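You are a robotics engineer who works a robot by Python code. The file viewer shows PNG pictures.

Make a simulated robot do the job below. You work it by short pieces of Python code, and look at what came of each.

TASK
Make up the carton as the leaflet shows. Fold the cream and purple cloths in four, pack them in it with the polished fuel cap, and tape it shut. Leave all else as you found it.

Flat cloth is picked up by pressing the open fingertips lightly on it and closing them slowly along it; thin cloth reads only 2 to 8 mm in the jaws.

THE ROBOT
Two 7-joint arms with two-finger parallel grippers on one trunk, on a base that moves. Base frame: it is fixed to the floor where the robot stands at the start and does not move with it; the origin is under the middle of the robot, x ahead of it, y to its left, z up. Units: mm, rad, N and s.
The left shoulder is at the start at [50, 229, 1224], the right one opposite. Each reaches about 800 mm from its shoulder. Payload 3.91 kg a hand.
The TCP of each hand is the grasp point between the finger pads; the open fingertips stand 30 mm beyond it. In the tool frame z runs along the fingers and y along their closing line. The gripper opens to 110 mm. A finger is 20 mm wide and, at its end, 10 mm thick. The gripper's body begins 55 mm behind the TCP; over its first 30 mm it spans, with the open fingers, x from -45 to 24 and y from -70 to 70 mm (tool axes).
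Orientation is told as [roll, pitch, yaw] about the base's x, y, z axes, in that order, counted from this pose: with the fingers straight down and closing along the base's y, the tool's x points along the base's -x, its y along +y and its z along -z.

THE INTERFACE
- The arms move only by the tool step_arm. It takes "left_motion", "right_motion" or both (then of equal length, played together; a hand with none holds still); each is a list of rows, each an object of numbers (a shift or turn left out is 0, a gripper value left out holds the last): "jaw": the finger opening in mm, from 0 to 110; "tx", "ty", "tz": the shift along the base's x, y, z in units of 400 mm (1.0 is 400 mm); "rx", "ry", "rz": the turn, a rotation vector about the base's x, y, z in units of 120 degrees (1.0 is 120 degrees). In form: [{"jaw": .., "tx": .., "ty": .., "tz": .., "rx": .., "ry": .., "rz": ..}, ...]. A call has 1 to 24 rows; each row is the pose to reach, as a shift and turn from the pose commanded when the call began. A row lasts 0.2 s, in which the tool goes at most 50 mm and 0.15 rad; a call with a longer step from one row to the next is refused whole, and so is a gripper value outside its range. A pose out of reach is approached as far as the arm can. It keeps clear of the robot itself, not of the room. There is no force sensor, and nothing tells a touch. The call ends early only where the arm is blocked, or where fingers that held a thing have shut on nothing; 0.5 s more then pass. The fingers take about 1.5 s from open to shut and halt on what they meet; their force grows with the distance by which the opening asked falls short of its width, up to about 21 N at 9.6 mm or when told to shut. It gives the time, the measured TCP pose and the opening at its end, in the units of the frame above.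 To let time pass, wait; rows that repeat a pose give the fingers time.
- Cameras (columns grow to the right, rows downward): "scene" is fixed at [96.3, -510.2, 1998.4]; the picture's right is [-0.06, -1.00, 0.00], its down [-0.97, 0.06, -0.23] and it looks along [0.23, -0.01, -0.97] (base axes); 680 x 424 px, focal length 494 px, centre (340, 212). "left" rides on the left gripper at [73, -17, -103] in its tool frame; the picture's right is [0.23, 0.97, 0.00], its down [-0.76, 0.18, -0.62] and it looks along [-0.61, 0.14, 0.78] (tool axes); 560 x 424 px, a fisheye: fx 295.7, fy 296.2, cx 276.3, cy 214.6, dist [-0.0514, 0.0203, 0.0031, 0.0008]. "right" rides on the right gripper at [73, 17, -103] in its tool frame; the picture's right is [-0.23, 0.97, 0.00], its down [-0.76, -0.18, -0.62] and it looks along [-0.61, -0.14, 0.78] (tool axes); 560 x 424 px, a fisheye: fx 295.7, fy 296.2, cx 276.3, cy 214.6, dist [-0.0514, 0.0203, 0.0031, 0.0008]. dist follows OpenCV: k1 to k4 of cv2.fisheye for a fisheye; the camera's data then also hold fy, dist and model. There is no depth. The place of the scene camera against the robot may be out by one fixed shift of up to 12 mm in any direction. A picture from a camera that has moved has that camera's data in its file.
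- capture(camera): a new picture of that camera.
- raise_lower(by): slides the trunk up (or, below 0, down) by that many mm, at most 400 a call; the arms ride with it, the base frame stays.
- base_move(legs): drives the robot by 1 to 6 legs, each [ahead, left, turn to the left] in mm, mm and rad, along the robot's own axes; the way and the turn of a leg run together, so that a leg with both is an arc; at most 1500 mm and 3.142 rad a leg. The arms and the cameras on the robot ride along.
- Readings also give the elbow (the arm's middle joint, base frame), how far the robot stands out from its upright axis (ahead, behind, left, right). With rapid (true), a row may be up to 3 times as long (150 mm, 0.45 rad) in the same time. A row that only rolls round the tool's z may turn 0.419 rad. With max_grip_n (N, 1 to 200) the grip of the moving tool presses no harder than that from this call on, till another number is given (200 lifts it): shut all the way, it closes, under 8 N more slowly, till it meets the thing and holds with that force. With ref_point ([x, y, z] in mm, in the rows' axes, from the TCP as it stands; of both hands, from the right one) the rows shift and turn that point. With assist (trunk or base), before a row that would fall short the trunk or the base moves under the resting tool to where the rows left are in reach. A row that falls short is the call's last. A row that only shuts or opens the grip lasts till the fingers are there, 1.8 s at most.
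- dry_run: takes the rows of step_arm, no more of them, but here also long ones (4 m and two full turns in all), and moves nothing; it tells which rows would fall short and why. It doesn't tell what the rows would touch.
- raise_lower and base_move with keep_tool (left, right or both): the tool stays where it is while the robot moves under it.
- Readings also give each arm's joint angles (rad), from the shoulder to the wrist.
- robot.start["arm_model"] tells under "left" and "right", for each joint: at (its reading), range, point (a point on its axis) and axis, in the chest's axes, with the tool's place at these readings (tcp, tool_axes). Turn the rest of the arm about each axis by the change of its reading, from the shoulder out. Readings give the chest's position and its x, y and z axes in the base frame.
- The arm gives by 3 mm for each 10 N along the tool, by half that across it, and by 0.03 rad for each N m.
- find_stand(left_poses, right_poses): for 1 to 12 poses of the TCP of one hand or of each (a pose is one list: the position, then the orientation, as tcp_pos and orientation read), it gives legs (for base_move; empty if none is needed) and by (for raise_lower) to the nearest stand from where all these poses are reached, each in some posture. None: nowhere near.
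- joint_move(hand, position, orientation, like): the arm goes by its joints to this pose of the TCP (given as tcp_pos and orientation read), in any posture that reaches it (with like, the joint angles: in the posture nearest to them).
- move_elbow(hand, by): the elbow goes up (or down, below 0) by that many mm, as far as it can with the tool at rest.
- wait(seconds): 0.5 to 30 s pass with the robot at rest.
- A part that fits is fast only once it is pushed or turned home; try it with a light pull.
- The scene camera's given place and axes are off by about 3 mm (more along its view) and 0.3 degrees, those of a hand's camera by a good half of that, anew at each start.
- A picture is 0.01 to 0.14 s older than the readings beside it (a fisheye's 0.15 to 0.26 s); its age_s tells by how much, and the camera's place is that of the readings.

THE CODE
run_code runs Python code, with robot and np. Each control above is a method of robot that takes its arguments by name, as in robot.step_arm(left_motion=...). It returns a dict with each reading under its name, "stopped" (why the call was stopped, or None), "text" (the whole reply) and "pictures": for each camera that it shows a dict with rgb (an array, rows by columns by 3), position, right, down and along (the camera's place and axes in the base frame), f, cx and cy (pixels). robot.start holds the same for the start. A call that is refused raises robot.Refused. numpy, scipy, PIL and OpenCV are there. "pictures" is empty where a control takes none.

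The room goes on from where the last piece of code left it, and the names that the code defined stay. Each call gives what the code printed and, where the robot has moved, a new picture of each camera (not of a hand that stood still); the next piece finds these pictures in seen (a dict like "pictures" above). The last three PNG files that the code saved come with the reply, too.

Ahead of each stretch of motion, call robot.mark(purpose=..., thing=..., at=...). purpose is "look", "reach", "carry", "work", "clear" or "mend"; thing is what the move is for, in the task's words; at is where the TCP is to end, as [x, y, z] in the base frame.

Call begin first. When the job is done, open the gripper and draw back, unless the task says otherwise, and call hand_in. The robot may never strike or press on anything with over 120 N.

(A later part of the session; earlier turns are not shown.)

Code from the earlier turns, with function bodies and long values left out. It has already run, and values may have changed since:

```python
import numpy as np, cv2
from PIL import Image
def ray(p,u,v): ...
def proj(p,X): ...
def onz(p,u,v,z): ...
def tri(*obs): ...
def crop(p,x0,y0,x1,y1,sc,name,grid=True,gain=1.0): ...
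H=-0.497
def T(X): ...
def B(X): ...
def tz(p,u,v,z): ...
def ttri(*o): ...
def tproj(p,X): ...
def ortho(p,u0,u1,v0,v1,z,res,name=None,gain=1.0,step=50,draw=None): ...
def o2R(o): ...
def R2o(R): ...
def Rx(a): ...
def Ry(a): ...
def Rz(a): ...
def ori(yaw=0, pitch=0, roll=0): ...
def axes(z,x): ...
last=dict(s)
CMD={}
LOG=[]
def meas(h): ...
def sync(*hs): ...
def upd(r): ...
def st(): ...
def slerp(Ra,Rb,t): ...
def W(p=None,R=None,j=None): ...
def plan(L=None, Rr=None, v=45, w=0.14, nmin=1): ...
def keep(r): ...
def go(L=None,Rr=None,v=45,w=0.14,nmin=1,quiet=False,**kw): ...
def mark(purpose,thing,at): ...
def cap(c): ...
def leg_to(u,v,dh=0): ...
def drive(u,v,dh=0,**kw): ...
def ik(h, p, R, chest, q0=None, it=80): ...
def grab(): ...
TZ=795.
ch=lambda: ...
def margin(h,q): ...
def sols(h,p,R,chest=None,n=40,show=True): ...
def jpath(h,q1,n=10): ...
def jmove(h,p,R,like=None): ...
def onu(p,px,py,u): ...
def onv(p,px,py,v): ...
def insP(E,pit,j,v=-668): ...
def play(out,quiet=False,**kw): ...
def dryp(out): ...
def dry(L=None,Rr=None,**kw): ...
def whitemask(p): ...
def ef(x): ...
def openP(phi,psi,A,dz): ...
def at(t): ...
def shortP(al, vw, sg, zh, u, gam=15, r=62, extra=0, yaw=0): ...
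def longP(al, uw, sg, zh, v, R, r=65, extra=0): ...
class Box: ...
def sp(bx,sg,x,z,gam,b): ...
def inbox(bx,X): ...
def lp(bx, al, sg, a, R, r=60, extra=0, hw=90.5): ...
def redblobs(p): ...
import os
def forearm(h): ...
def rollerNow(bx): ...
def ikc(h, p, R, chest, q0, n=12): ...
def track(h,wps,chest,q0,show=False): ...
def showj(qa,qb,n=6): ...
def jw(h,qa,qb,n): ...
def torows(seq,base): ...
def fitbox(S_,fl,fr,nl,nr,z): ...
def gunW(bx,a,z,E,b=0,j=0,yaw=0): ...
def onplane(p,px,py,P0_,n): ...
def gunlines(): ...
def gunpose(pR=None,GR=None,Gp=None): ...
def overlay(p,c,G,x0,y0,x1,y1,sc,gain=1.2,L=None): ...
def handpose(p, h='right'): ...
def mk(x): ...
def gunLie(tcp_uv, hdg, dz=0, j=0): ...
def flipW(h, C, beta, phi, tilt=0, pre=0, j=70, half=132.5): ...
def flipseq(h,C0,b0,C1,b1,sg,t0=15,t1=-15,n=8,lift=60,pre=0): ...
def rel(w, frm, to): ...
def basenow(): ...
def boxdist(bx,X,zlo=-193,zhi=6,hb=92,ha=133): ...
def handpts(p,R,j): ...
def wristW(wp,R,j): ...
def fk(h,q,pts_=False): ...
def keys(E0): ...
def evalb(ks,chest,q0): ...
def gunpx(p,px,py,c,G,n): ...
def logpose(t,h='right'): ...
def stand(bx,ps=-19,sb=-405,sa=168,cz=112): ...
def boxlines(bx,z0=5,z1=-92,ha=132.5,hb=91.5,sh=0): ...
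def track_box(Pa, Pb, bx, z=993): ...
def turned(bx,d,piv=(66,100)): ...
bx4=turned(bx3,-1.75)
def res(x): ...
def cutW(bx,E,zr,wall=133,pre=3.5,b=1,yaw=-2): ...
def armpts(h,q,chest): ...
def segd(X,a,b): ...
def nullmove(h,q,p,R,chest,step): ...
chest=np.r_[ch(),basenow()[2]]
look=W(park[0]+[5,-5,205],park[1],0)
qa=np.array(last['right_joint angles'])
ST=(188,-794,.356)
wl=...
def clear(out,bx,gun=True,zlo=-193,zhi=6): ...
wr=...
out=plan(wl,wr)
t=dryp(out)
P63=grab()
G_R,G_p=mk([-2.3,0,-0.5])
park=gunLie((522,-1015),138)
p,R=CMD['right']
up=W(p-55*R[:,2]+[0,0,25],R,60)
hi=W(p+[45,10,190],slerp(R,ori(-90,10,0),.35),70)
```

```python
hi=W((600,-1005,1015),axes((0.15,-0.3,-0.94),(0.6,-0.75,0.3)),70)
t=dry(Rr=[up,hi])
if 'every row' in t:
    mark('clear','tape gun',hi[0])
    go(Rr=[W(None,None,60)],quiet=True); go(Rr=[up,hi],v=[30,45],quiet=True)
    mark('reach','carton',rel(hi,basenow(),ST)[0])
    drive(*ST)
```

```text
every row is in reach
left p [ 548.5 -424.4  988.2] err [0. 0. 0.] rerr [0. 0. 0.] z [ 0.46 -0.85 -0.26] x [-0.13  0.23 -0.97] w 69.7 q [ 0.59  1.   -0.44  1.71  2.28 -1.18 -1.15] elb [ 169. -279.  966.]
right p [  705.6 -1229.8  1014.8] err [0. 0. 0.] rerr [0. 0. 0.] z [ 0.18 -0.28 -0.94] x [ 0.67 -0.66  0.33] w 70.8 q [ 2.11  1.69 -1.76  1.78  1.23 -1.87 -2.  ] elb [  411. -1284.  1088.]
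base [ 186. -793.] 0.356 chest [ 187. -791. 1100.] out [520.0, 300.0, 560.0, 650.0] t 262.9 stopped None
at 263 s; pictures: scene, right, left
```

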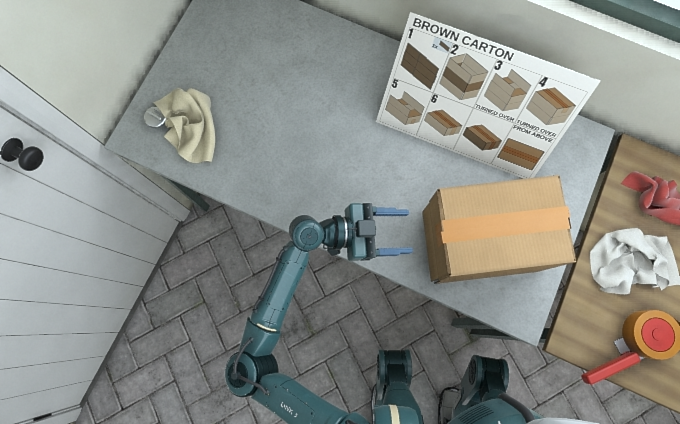

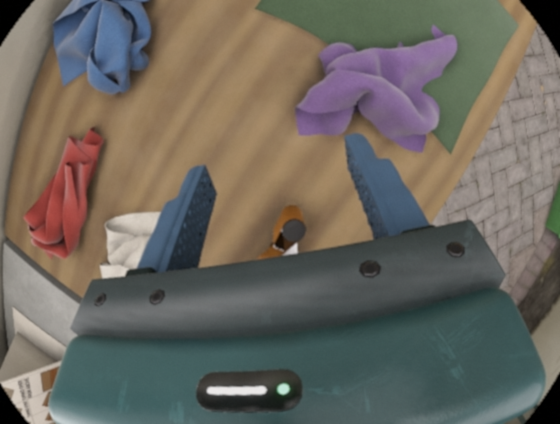

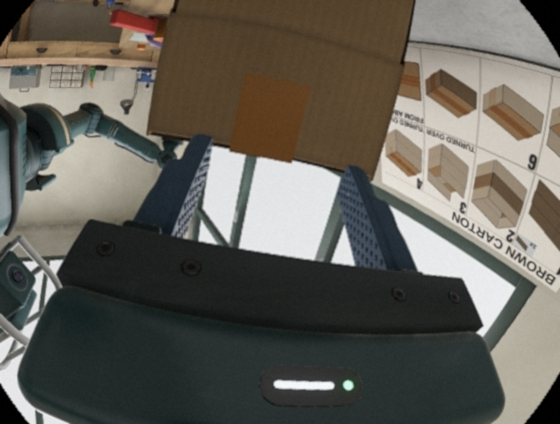

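```python
P64=grab(); PURP=P64['right']
ortho(PURP,450,1000,-1650,-1100,TZ+8,0.55,'a.png',gain=1.15)
crop(P64['scene'],410,160,600,300,6,'b.png')
crop(P64['left'],130,0,420,200,4,'c.png',gain=1.5)
```

```text
at 263 s; pictures: a.png, b.png, c.png
```

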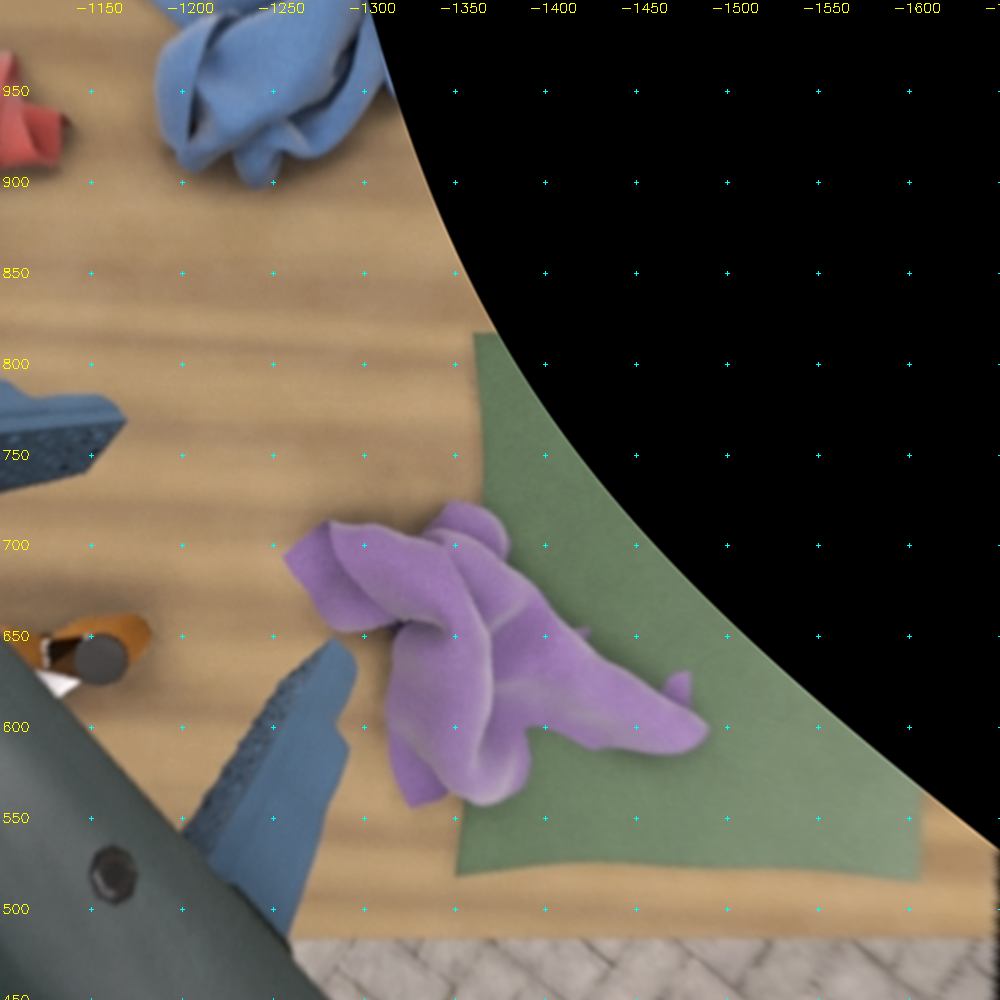

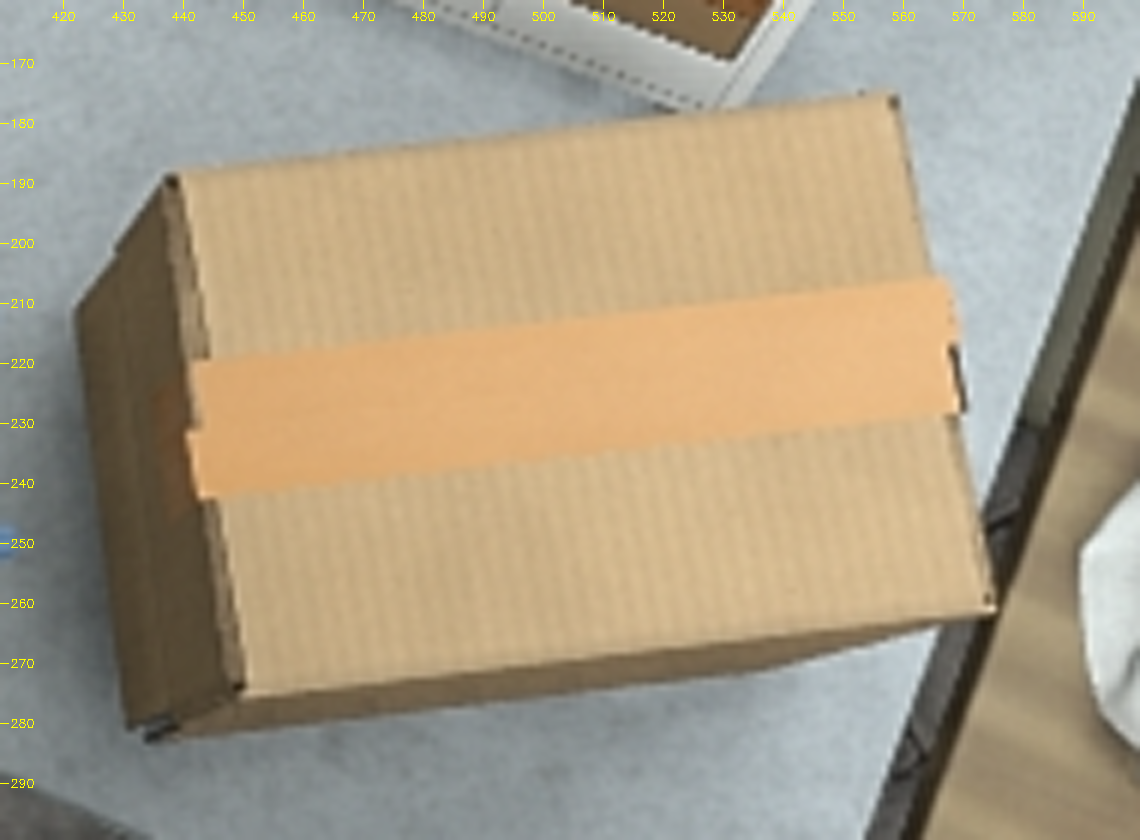

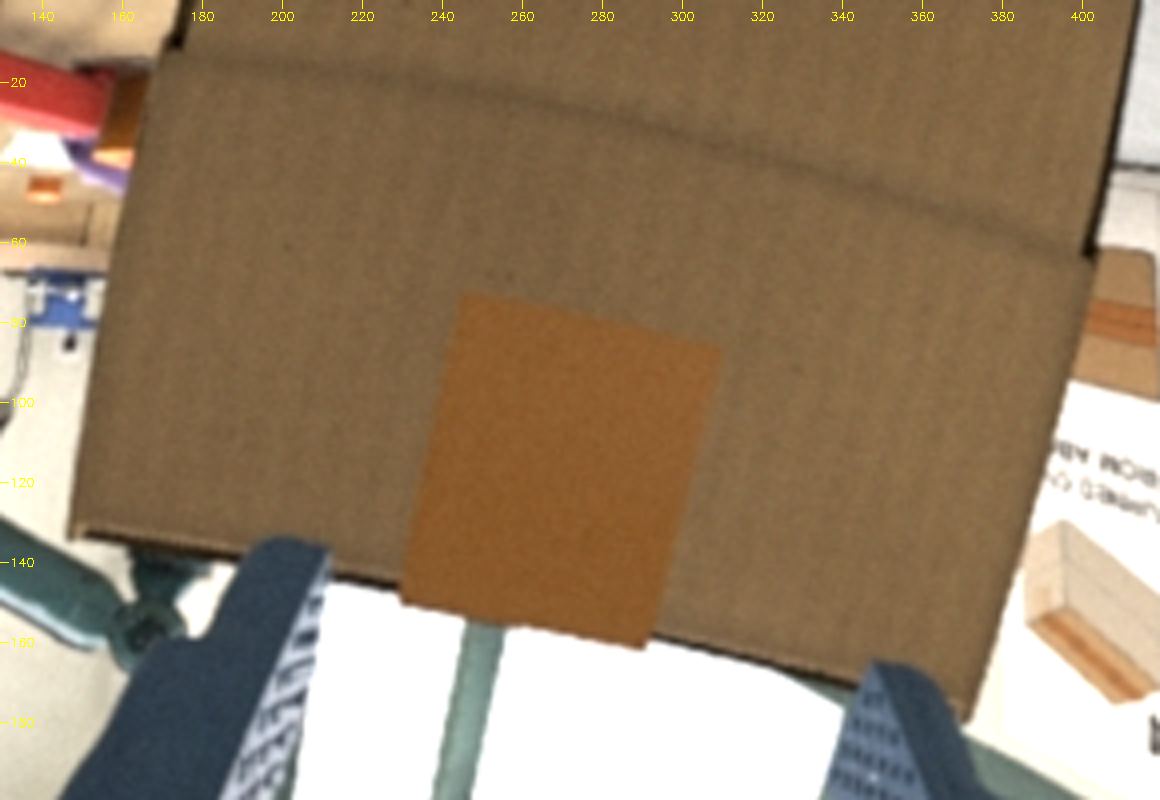

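```python
ctr,be=fitbox(P64['scene'],(437,188.5),(559,174.5),(447.5,275.5),(575.5,261.5),991)
bx5=Box(np.array([ctr[0],ctr[1],0]),be,988); print(bx5.c)
for nm,a_,b_ in (('near-left',(147,133),(447.5,275.5)),('far-left',(372,178),(437,188.5))):
    X,e=ttri((P64['left'],*a_),(P64['scene'],*b_)); print(nm,X.round(1),e,inbox(Box(bx5.c,be-2.7,988),X).round(1))
bE=be-2.7
chest=np.r_[ch(),basenow()[2]]
C0=bx5.p(0,0,-68); C1=np.array([645,-640,868.5]); bF=22
r0=flipW('right',C0,bE,0,15,pre=-25); l0=flipW('left',C0,bE,0,15,pre=-25)
p,R=CMD['right']; pl_,Rl_=CMD['left']
wr=[wristW((760,-1110,1165),slerp(R,r0[1],.33),70),wristW((825,-1030,1100),slerp(R,r0[1],.66),70),W(r0[0]+[8,-15,12],r0[1],70),r0]
wl=[W(pl_+(l0[0]-pl_)*t,slerp(Rl_,l0[1],t),70) for t in(.3,.6,.9,1)]
out=plan(wl,wr,v=[45,45,45,20]); clear(out,bx5,gun=False); dryp(out)
def fs(h,pre):
    a=[flipW(h,C0+[0,0,25],bE,0,15,pre)]+flipseq(h,C0+[0,0,25],bE,C1+[0,0,25],bF,1,15,-15,n=12,lift=50,pre=pre)[1:]+[flipW(h,C1,bF,180,-15,pre)]
    return a
FL,FR=fs('left',4),fs('right',4)
dry(wl+FL,wr+FR)
o=plan(wl+FL,wr+FR); print([int(handpts(*w)[:,2].min()) for w in o['right']])
# lowest carton corner during the roll
zs=[]
for t in np.linspace(0,1,13):
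    w=flipseq('left',C0+[0,0,25],bE,C1+[0,0,25],bF,1,15,-15,n=12,lift=50)[int(round(t*12))]; zc=(w[0]+30*w[1][:,2])[2]; ph=np.pi*t
    zs.append(int(min(zc+z*np.cos(ph)+b*np.sin(ph) for z in(74,-120) for b in(-92,92))))
print(zs)
```

```text
corners [[ 673.8 -468.4  991. ]
 [ 812.2 -692.6  991. ]
 [ 512.7 -557.8  991. ]
 [ 649.7 -784.8  991. ]] len 264.3 wid 185.6 beta 31.4 29.3
[ 662.113 -625.902    0.   ]
near-left [ 512.5 -558.1  989.7] [0.4 0.4] [-98.7 131.3   1.7]
far-left [ 673.5 -469.3  990.2] [1. 1.] [ 85.2 131.9   2.2]
R-box [329, 302, 277, 255, 234, 203, 170, 137, 118, 98, 79, 58, 39, 30, 22]
Rzmin [972, 965, 957, 947, 942, 938, 934, 931, 928, 921, 903, 886, 870, 864, 858]
L-box [61, 58, 55, 52, 48, 45, 42, 39, 36, 34, 31, 28, 26, 24, 22]
L-R [658, 632, 605, 580, 555, 520, 482, 446, 424, 401, 378, 357, 335, 325, 314]
R-Larm [754, 759, 756, 743, 726, 710, 696, 663, 640, 617, 595, 574, 553, 543, 532]
every row is in reach
every row is in reach
[972, 965, 956, 947, 942, 937, 933, 930, 928, 920, 903, 886, 870, 858, 883, 885, 888, 888, 890, 892, 895, 899, 904, 904, 901, 899, 899, 890, 883, 877, 872, 869, 867, 866, 867, 868, 871, 871, 872, 847]
[825, 823, 822, 826, 837, 854, 877, 853, 835, 823, 818, 818, 819]
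at 263 s; pictures: scene
```

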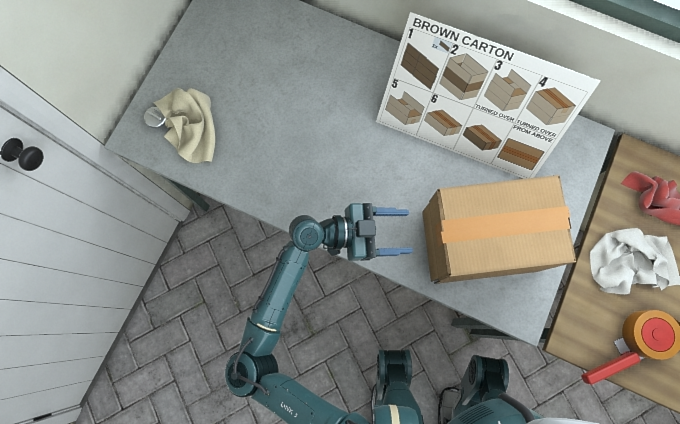

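```python
gL=flipW('left',C0,bE,0,15,pre=4); gR=flipW('right',C0,bE,0,15,pre=4)
mark('reach','carton',gR[0])
go(wl+[flipW('left',C0,bE,0,15,pre=-5),gL],wr+[flipW('right',C0,bE,0,15,pre=-5),gR],v=[45,45,45,20,12,4.5])
aE=Rz(bE)@[0,1,0]; print('give L',(meas('left')[0]-CMD['left'][0])@aE,'R',-(meas('right')[0]-CMD['right'][0])@aE)
```

```text
left p [ 584.3 -479.4  928.6] err [-1.2  6.5  0.8] rerr [0.3 0.1 0.6] z [ 0.47 -0.84 -0.26] x [-0.13  0.23 -0.96] w 69.7 q [ 0.58  0.84 -0.56  1.69  2.12 -1.05 -1.17] elb [ 198. -304.  930.]
right p [ 742.8 -772.5  928.2] err [ 4.  -6.7  0.4] rerr [-0.2 -0.  -0.2] z [-0.46  0.85 -0.26] x [ 0.12 -0.23 -0.97] w 71.1 q [ 1.13  0.78 -1.2   1.15  2.59 -1.38 -1.6 ] elb [  587. -1106.  1008.]
base [ 186. -793.] 0.356 chest [ 186. -791. 1101.] out [600.0, 300.0, 520.0, 500.0] t 267.2 stopped None
give L 6.312315993654604 R 7.786543339448474
at 267 s; pictures: scene, right, left
```

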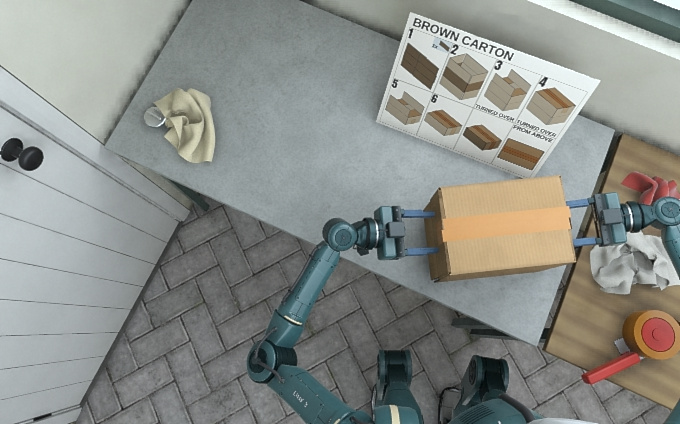

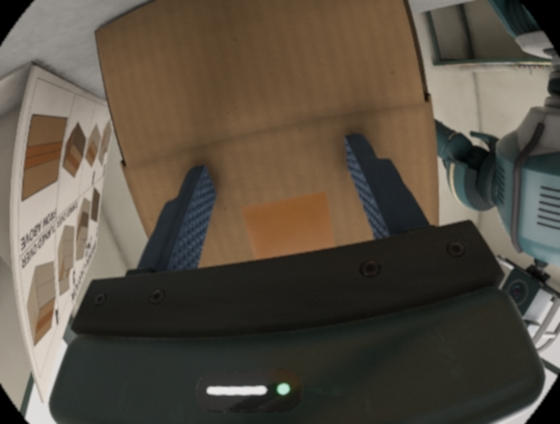

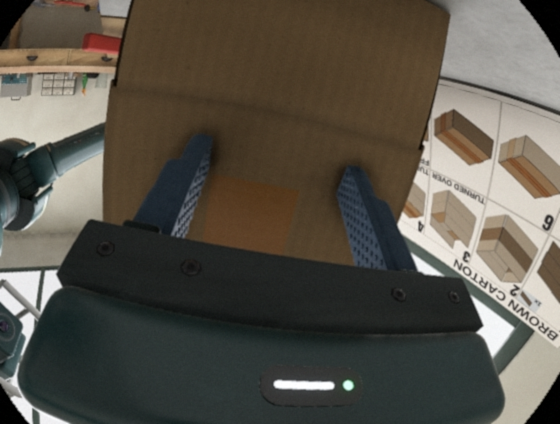

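```python
FL,FR=fs('left',3),fs('right',3)
mark('work','carton',FR[-1][0])
go(FL[:-1],FR[:-1],v=25,w=0.135)
aE=Rz(bF)@[0,1,0]; print('give L',(meas('left')[0]-CMD['left'][0])@aE,'R',-(meas('right')[0]-CMD['right'][0])@aE)
```

```text
left p [ 583.8 -484.6  901.3] err [-1.1  6.6  0. ] rerr [ 0.5 -0.1  0.4] z [ 0.37 -0.89 -0.27] x [ 0.1  -0.25  0.96] w 70.3 q [ 0.91  0.95 -1.11  1.57  2.52 -0.98  1.63] elb [ 217. -277.  987.]
right p [ 708.6 -794.9  901. ] err [ 3.5 -6.  -0.3] rerr [-0.3 -0.3 -0.6] z [-0.35  0.9  -0.27] x [-0.1   0.25  0.96] w 71.1 q [ 0.86  0.93 -0.98  1.44  2.48 -1.18  1.6 ] elb [  546. -1157.   979.]
base [ 186. -793.] 0.356 chest [ 187. -791. 1100.] out [540.0, 300.0, 540.0, 540.0] t 273.3 stopped None
give L 6.481831952454187 R 6.909633662038285
at 273 s; pictures: scene, right, left
```

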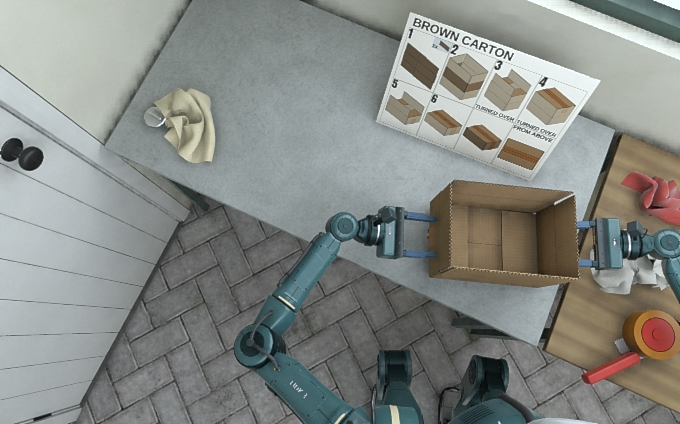

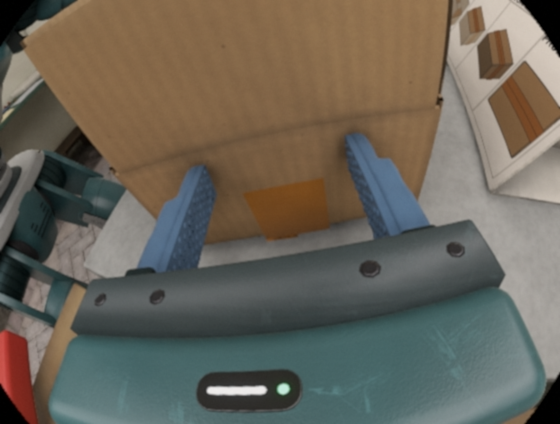

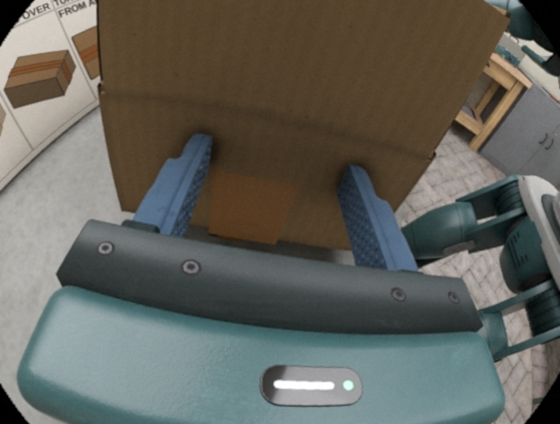

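```python
P65=grab()
mark('carry','carton',FR[-1][0])
go([flipW('left',C1+[0,0,6],bF,180,-15,3),flipW('left',C1-[0,0,1.5],bF,180,-15,2)],[flipW('right',C1+[0,0,6],bF,180,-15,3),flipW('right',C1-[0,0,1.5],bF,180,-15,2)],v=[20,4])
for r in LOG:
    if 'right_width' in r and r['time_s']<100 and (0.5<r['right_width']<12 or 0.5<r['left_width']<12):
        print(r['time_s'],r['left_width'],r['right_width'],T(r['right_tcp_pos']).round(),end=' | ')
```

```text
left p [ 583.5 -484.4  878.4] err [-0.9  5.8  3.6] rerr [ 0.  -0.1  0.5] z [ 0.37 -0.89 -0.26] x [ 0.1  -0.24  0.97] w 69.7 q [ 0.86  0.92 -1.1   1.52  2.52 -0.99  1.57] elb [ 219. -283.  976.]
right p [ 708.8 -795.   880.1] err [ 3.3 -5.2  5.3] rerr [ 0.7 -0.2 -0.6] z [-0.35  0.9  -0.25] x [-0.1   0.23  0.97] w 70.8 q [ 0.82  0.9  -0.98  1.39  2.49 -1.2   1.54] elb [  544. -1151.   968.]
base [ 186. -793.] 0.356 chest [ 186. -792. 1100.] out [540.0, 300.0, 530.0, 530.0] t 274.5 stopped None
25.5 2.8 99.7 [ 807. -747.  835.] | 26.0 2.8 100.0 [ 807. -748.  836.] | 29.6 2.8 49.6 [ 679. -899. 1119.] | 32.0 2.8 43.4 [ 738. -861.  849.] | 33.3 2.8 2.5 [ 738. -863.  850.] | 35.0 2.8 36.4 [ 765. -926.  843.] | 38.2 2.8 39.5 [ 639. -899. 1129.] | 42.9 2.8 39.5 [ 639. -899. 1128.] | 45.4 2.8 59.6 [ 665. -948.  838.] | 50.7 2.8 6.4 [ 665. -948.  837.] | 53.1 2.8 4.8 [ 785. -999.  840.] | 54.0 2.8 30.8 [ 789. -998.  846.] | 56.9 2.8 36.7 [ 588. -849. 1148.] | 58.3 2.8 33.6 [ 514. -784. 1133.] | 60.6 2.8 33.9 [ 516. -781. 1084.] | 62.2 2.8 33.9 [ 510. -782. 1088.] | 63.5 2.8 2.8 [ 529. -784. 1093.] | 66.6 2.8 2.8 [ 567. -766. 1098.] | 71.1 2.8 2.8 [ 570. -734. 1097.] | 76.8 2.8 3.4 [ 585. -734. 1073.] | 79.1 3.1 3.9 [ 519. -760. 1079.] | 81.1 3.1 3.9 [ 519. -760. 1079.] | 84.5 2.8 3.1 [ 552. -765. 1074.] |
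at 274 s; pictures: scene, right, left
```

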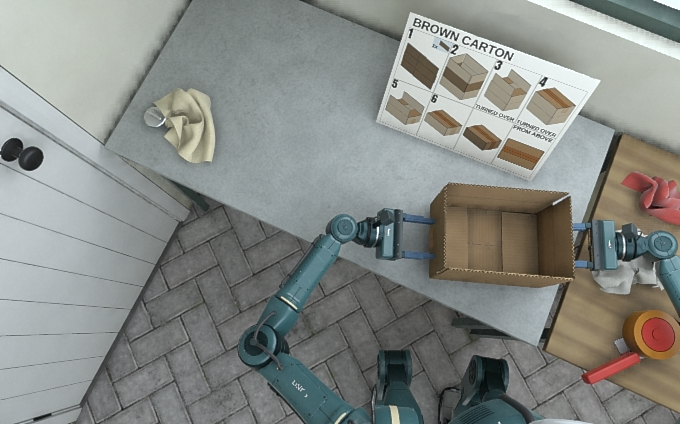

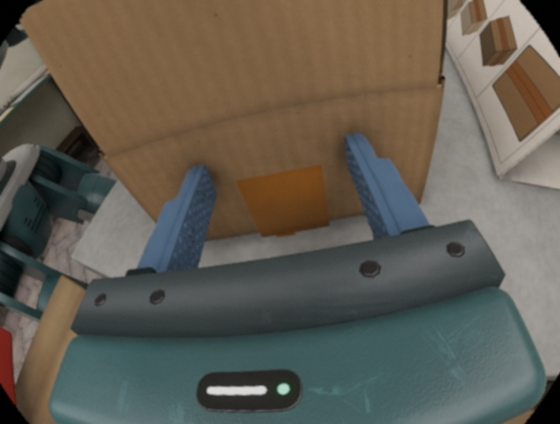

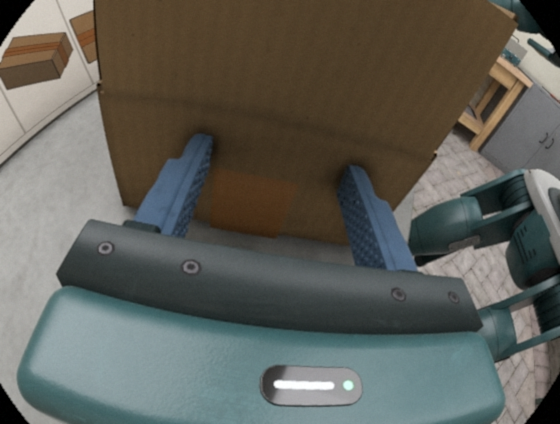

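```python
P66=grab()
bxU=Box(np.array([645,-640,0.]),bF,795+95)   # upright: top hinge about 95 over the table
STP=(185,-1165,-.4); B0=basenow(); chest=np.r_[ch(),B0[2]]; DZ=100
tl=rel(W((690,-1250,1080-DZ),ori(-148),45),STP,B0); tr=rel(W((545,-1345,1080-DZ),ori(20),45),STP,B0)
print(tl[0],tr[0])
def jway(h,start,end,chest,q0,qg,n=5,bump=(0,0,0)):
    qa=ik(h,start[0],start[1],chest,q0)[0]; qb,e,a,el=ikc(h,end[0],end[1],chest,np.array(qg),n=8); print(h,qa.round(2),qb.round(2),round(e,1),el.round())
    Rc=Rz(np.degrees(chest[3])); o=[]
    for t in np.linspace(0,1,n+1)[1:-1]:
        p,R=fk(h,qa+(qb-qa)*t); o.append(W(Rc@p+chest[:3]+np.array(bump)*np.sin(np.pi*t),Rc@R,start[2]+(end[2]-start[2])*t))
    return o+[end]
l1=flipW('left',C1+[0,0,1.5],bF,180,-15,-22); r1=flipW('right',C1+[0,0,1.5],bF,180,-15,-22)
l2=flipW('left',C1+[0,0,150],bF,180,-28,-45); r2=flipW('right',C1+[0,0,150],bF,180,-28,-45)
tl=W(tl[0]+[0,0,DZ],tl[1],45); tr=W(tr[0]+[0,0,DZ],tr[1],45); chU=chest+[0,0,DZ,0]
ml=jway('left',W(l2[0]+[0,0,DZ],l2[1],70),tl,chU,np.array(last['left_joint angles']),[1.6,.6,-1.6,1.5,1.5,-1.5,-.5])
mr=jway('right',W(r2[0]+[0,0,DZ],r2[1],70),tr,chU,np.array(last['right_joint angles']),[1.6,.6,-1.6,1.5,1.5,-1.5,-.5])
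for a,b in zip(ml,mr): print(a[0].round(),a[1][:,2].round(2),b[0].round(),b[1][:,2].round(2))
```

```text
[ 611.863 -508.633  980.   ] [ 571.534 -677.226  980.   ]
left [ 1.29  1.07 -1.12  1.66  2.38 -1.19  2.05] [ 1.83  0.5  -1.72  1.53  1.8  -1.56 -1.17] 0.3 [ 362. -341. 1270.]
right [ 1.21  1.03 -0.99  1.5   2.36 -1.39  1.97] [ 1.86  0.36 -1.68  1.8   1.84 -1.51  0.66] 0.3 [ 611. -975. 1284.]
[ 577. -477. 1112.] [ 0.21 -0.77 -0.61] [ 686. -776. 1123.] [-0.42  0.68 -0.6 ]
[ 585. -499. 1095.] [ 0.11 -0.65 -0.75] [ 648. -732. 1114.] [-0.43  0.52 -0.74]
[ 592. -512. 1082.] [ 0.04 -0.48 -0.87] [ 613. -702. 1103.] [-0.36  0.34 -0.87]
[ 601. -515. 1076.] [-0.   -0.26 -0.97] [ 587. -684. 1091.] [-0.21  0.16 -0.96]
[ 612. -509. 1080.] [ 0.  0. -1.] [ 572. -677. 1080.] [ 0.  0. -1.]
at 274 s; pictures: none, as the robot has not moved
```

```python
mark('clear','carton',r1[0]+[0,0,DZ])
go([flipW('left',C1+[0,0,2],bF,180,-15,-8),flipW('left',C1+[0,0,8],bF,180,-15,-28)],[flipW('right',C1+[0,0,2],bF,180,-15,-8),flipW('right',C1+[0,0,8],bF,180,-15,-28)],v=[6,20],quiet=True)
r=robot.raise_lower(by=DZ); upd(r); keep(r); sync()
wl=[W(l2[0]+[0,0,DZ-25],l2[1],70)]+ml; wr=[W(r2[0]+[0,0,DZ-25],r2[1],70)]+mr
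out=plan(wl,wr); clear(out,bxU,gun=False,zlo=-95,zhi=100); t=dryp(out)
if 'every row' in t:
    mark('reach','purple cloth',tr[0])
    if play(out):
        mark('reach','purple cloth',(545,-1345,1080)); drive(*STP)
```

```text
R-box [42, 72, 108, 105, 102, 99, 97, 96, 96, 93, 90, 87, 84, 81, 79, 77, 74, 72, 71, 69, 68, 66, 65, 64, 63, 62, 62, 61, 61, 61, 60, 60, 60]
Rzmin [1001, 1045, 1085, 1085, 1085, 1085, 1085, 1085, 1086, 1083, 1080, 1077, 1074, 1071, 1069, 1067, 1064, 1062, 1061, 1059, 1058, 1056, 1055, 1054, 1053, 1052, 1052, 1051, 1051, 1051, 1050, 1050, 1050]
L-box [42, 72, 108, 104, 101, 97, 94, 91, 88, 83, 79, 74, 70, 66, 63, 60, 58, 56, 54, 52, 51, 51, 51, 50, 50, 50, 51, 52, 54, 56, 57, 59, 60]
L-R [330, 342, 353, 331, 309, 287, 266, 245, 225, 209, 193, 178, 164, 150, 138, 130, 122, 115, 107, 100, 94, 93, 82, 73, 66, 59, 54, 52, 52, 53, 57, 63, 66]
R-Larm [546, 554, 561, 541, 520, 499, 478, 457, 436, 419, 402, 385, 369, 353, 338, 327, 311, 295, 280, 266, 251, 235, 221, 205, 191, 178, 167, 162, 158, 154, 143, 133, 120]
every row is in reach
left p [ 611.5 -508.9 1080.5] err [-0.3 -0.3  0.5] rerr [ 0.4  0.2 -0.2] z [-0.    0.01 -1.  ] x [0.26 0.97 0.  ] w 45.6 q [ 1.57  0.49 -1.35  1.53  1.56 -1.8  -1.14] elb [ 373. -340. 1204.]
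right p [ 571.  -676.8 1080.3] err [-0.5  0.4  0.3] rerr [ 0.1 -0.2 -0.1] z [ 0.  0. -1.] x [-0.45 -0.89 -0.  ] w 44.8 q [ 1.59  0.35 -1.37  1.8   1.64 -1.77  0.71] elb [ 623. -967. 1209.]
base [ 186. -793.] 0.356 chest [ 186. -792. 1199.] out [560.0, 300.0, 420.0, 370.0] t 285.4 stopped None
left p [ 688.2 -701.4 1080.7] err [0. 0. 0.] rerr [0. 0. 0.] z [-0.  0. -1.] x [0.45 0.9  0.  ] w 45.6 q [ 1.57  0.49 -1.34  1.53  1.56 -1.8  -1.14] elb [ 490. -488. 1204.]
right p [ 614.4 -857.9 1080.4] err [0. 0. 0.] rerr [0. 0. 0.] z [ 0.  0. -1.] x [-0.62 -0.78 -0.  ] w 44.8 q [ 1.59  0.35 -1.37  1.8   1.64 -1.77  0.71] elb [  606. -1153.  1209.]
base [ 214. -893.] 0.15 chest [ 214. -891. 1199.] out [560.0, 300.0, 420.0, 370.0] t 290.5 stopped stopped in leg 1: the robot was blocked (the scanner: something stands in the base's way); the commanded pose is now the measured one
at 291 s; pictures: scene, right, left
```

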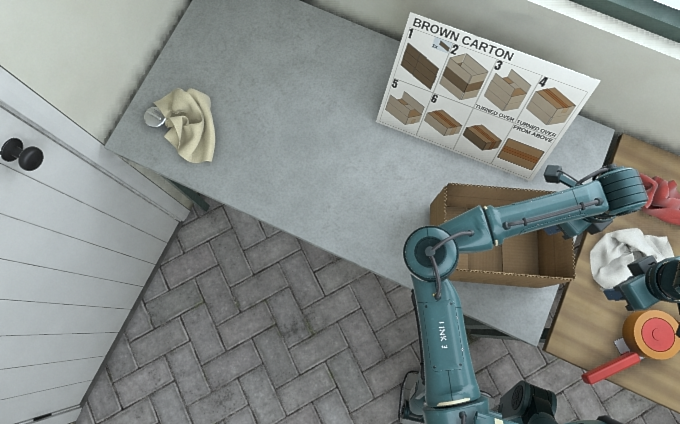

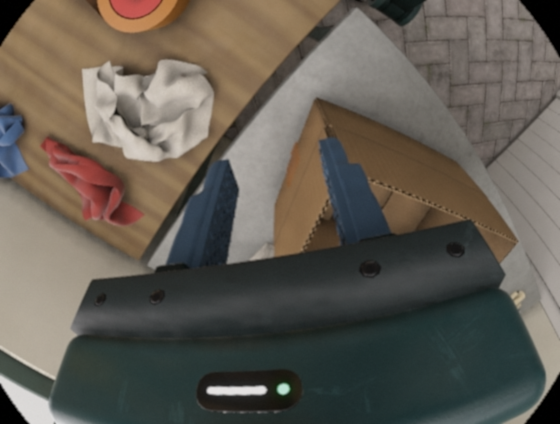

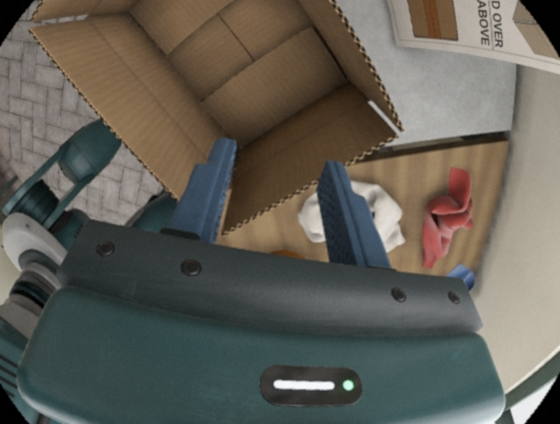

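```python
def legs_to(*stands):
    x,y,h=last['robot x, y, heading']; L=[]
    for (u,v,dh) in stands:
        tgt=B([u,v,0])[:2]; th=H+dh-h
        d=np.array([[np.cos(h),np.sin(h)],[-np.sin(h),np.cos(h)]])@(tgt-[x,y])
        V=np.eye(2) if abs(th)<1e-4 else np.array([[np.sin(th),-(1-np.cos(th))],[1-np.cos(th),np.sin(th)]])/th
        a=np.linalg.solve(V,d); L.append([float(a[0]),float(a[1]),float(th)]); x,y,h=tgt[0],tgt[1],h+th
    return L
def drives(*stands,**kw):
    r=robot.base_move(legs=legs_to(*stands),**kw); upd(r); keep(r); sync(); st(); return r
mark('mend','purple cloth',(545,-1345,1080)); drives((165,-950,0.02),STP)
```

```text
left p [  687.5 -1247.9  1080.8] err [0. 0. 0.] rerr [0. 0. 0.] z [-0.    0.01 -1.  ] x [0.85 0.53 0.  ] w 45.6 q [ 1.57  0.49 -1.34  1.53  1.56 -1.8  -1.14] elb [ 629. -961. 1204.]
right p [  543.  -1343.   1080.4] err [0. 0. 0.] rerr [0. 0. 0.] z [ 0.  0. -1.] x [-0.94 -0.34 -0.  ] w 44.8 q [ 1.59  0.35 -1.37  1.8   1.64 -1.77  0.71] elb [  382. -1590.  1209.]
base [  184. -1164.] -0.401 chest [  185. -1163.  1199.] out [560.0, 300.0, 420.0, 370.0] t 294.0 stopped None
at 294 s; pictures: scene, right, left
```

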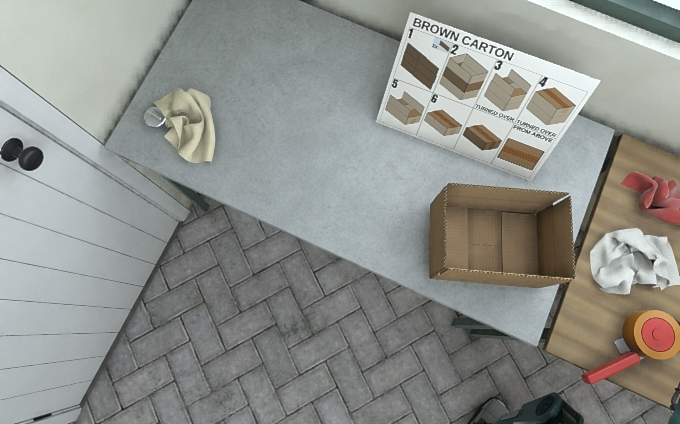

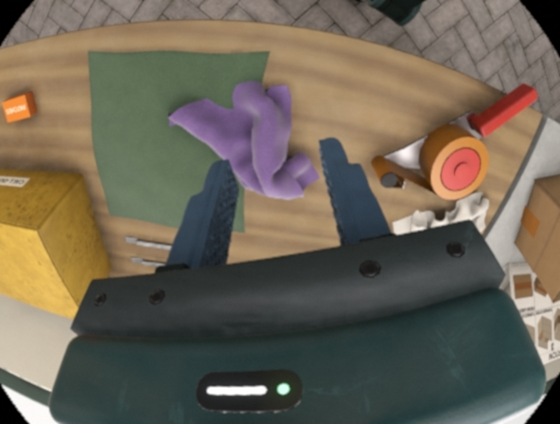

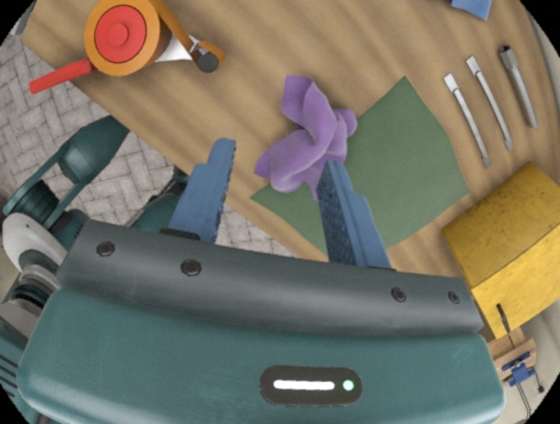

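```python
P67=grab()
mark('reach','purple cloth',(556,-1335,920))
go([W((695,-1255,925),ori(-148),45)],[W((552,-1335,925),ori(20),45)])
P68={'left':cap('left'),'right':cap('right')}
crop(P68['left'],130,0,430,240,4,'a.png',gain=1.2); crop(P68['right'],100,0,420,250,4,'b.png',gain=1.2)
```

```text
left p [  694.6 -1255.5   925.2] err [-0.4 -0.5  0.2] rerr [ 0.2 -0.2  0.1] z [ 0.  0. -1.] x [0.85 0.53 0.  ] w 45.6 q [ 1.32  0.47 -1.48  1.47  1.35 -1.53 -1.19] elb [ 622. -965. 1132.]
right p [  551.8 -1335.3   924.8] err [-0.2 -0.3 -0.2] rerr [ 0.  -0.1 -0.1] z [ 0.  0. -1.] x [-0.94 -0.34 -0.  ] w 44.8 q [ 1.33  0.33 -1.56  1.75  1.33 -1.54  0.68] elb [  380. -1581.  1128.]
base [  183. -1165.] -0.401 chest [  185. -1163.  1200.] out [560.0, 300.0, 410.0, 360.0] t 295.3 stopped None
at 295 s; pictures: scene, right, left, a.png, b.png
```

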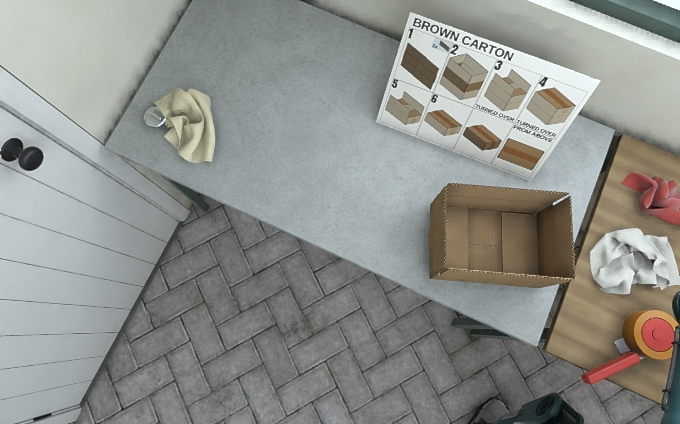

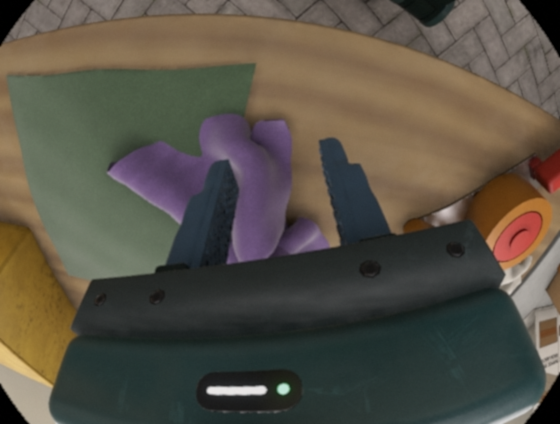

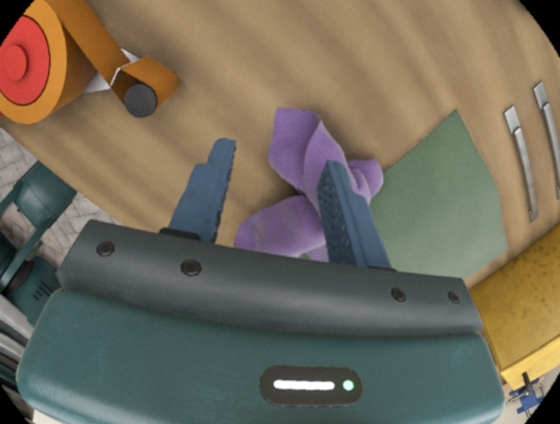

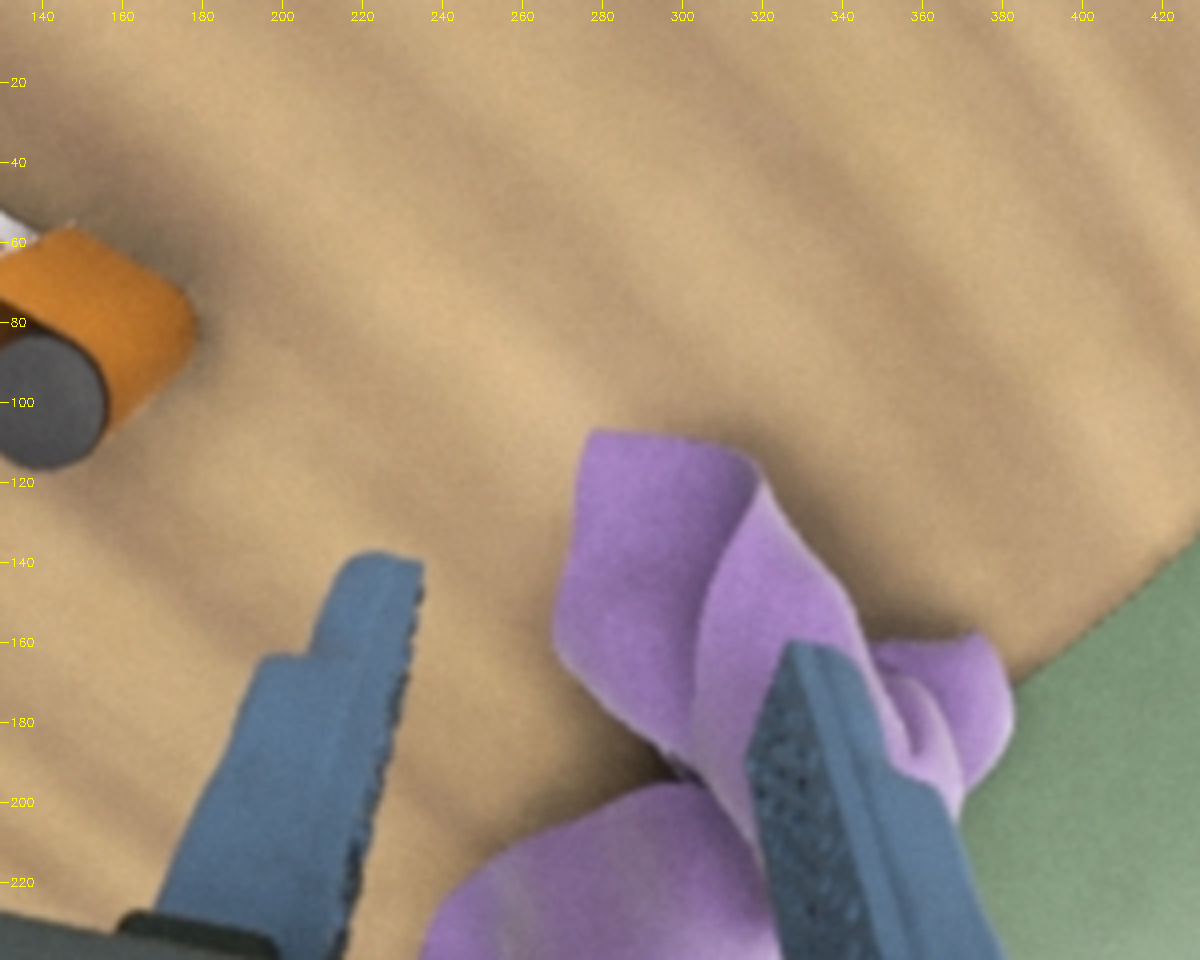

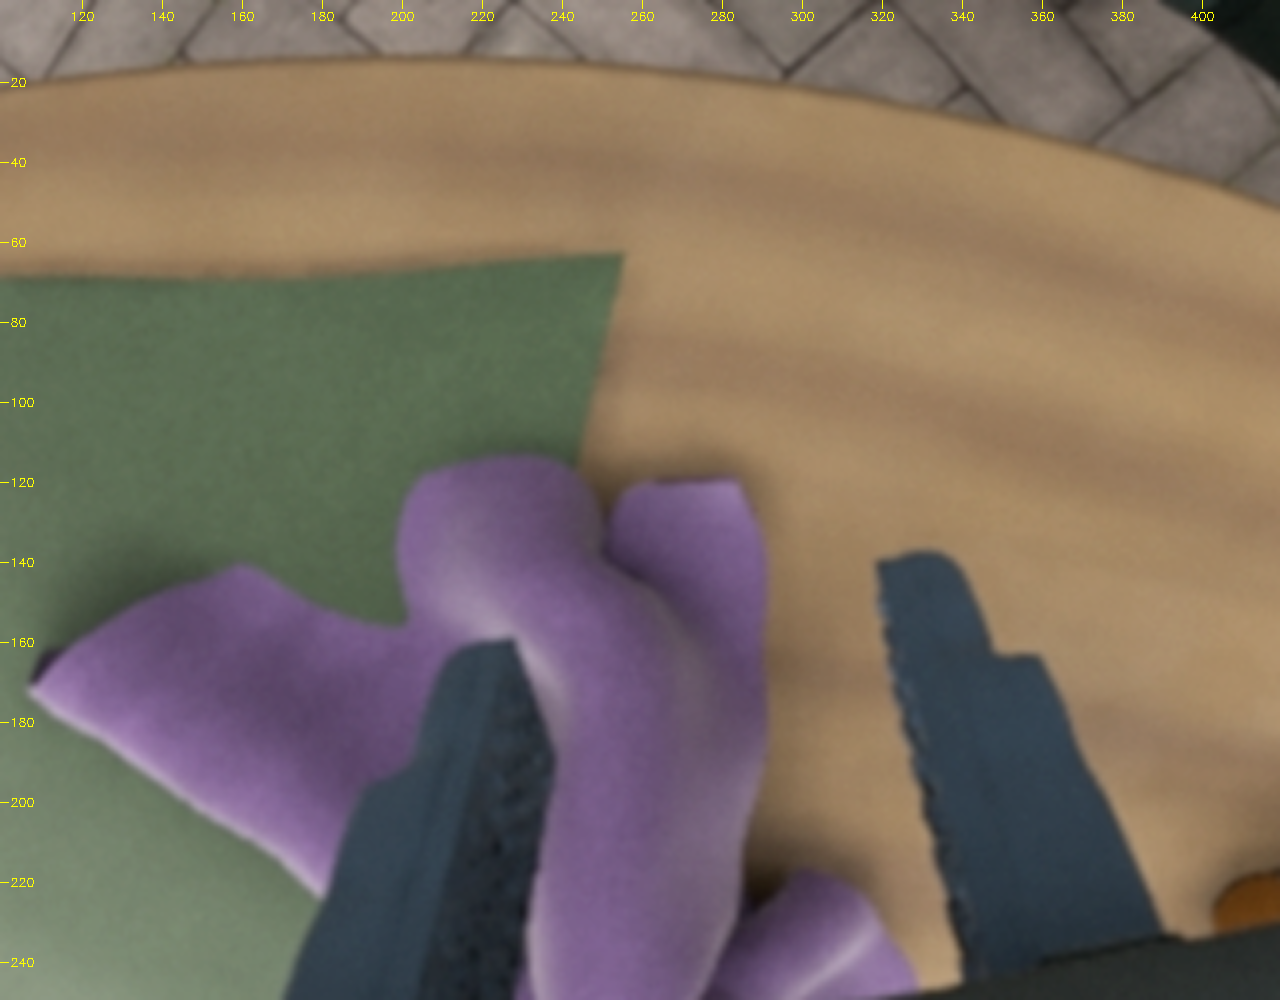

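```python
def orth(p,u0,u1,v0,v1,z,res,gain=1.0,step=50,draw=None,cl=False):
    ortho(p,u0,u1,v0,v1,z,res,'_t.png',gain=gain,step=step,draw=draw); im=np.array(Image.open('_t.png')); os.remove('_t.png')
    if cl:
        lab=cv2.cvtColor(im,cv2.COLOR_RGB2LAB); lab[...,0]=cv2.createCLAHE(3.0,(3,3)).apply(lab[...,0]); im=cv2.cvtColor(lab,cv2.COLOR_LAB2RGB)
    return im
vs=[PURP,P67['left'],P67['right'],P63['right']]
t_=[orth(p,520,750,-1520,-1230,TZ+15,0.36,cl=True) for p in vs]
Image.fromarray(np.vstack([np.hstack(t_[:2]),np.hstack(t_[2:])])).save('a.png')
crop(PURP,285,15,470,160,7,'b.png',gain=1.2)
```

```text
at 295 s; pictures: a.png, b.png
```

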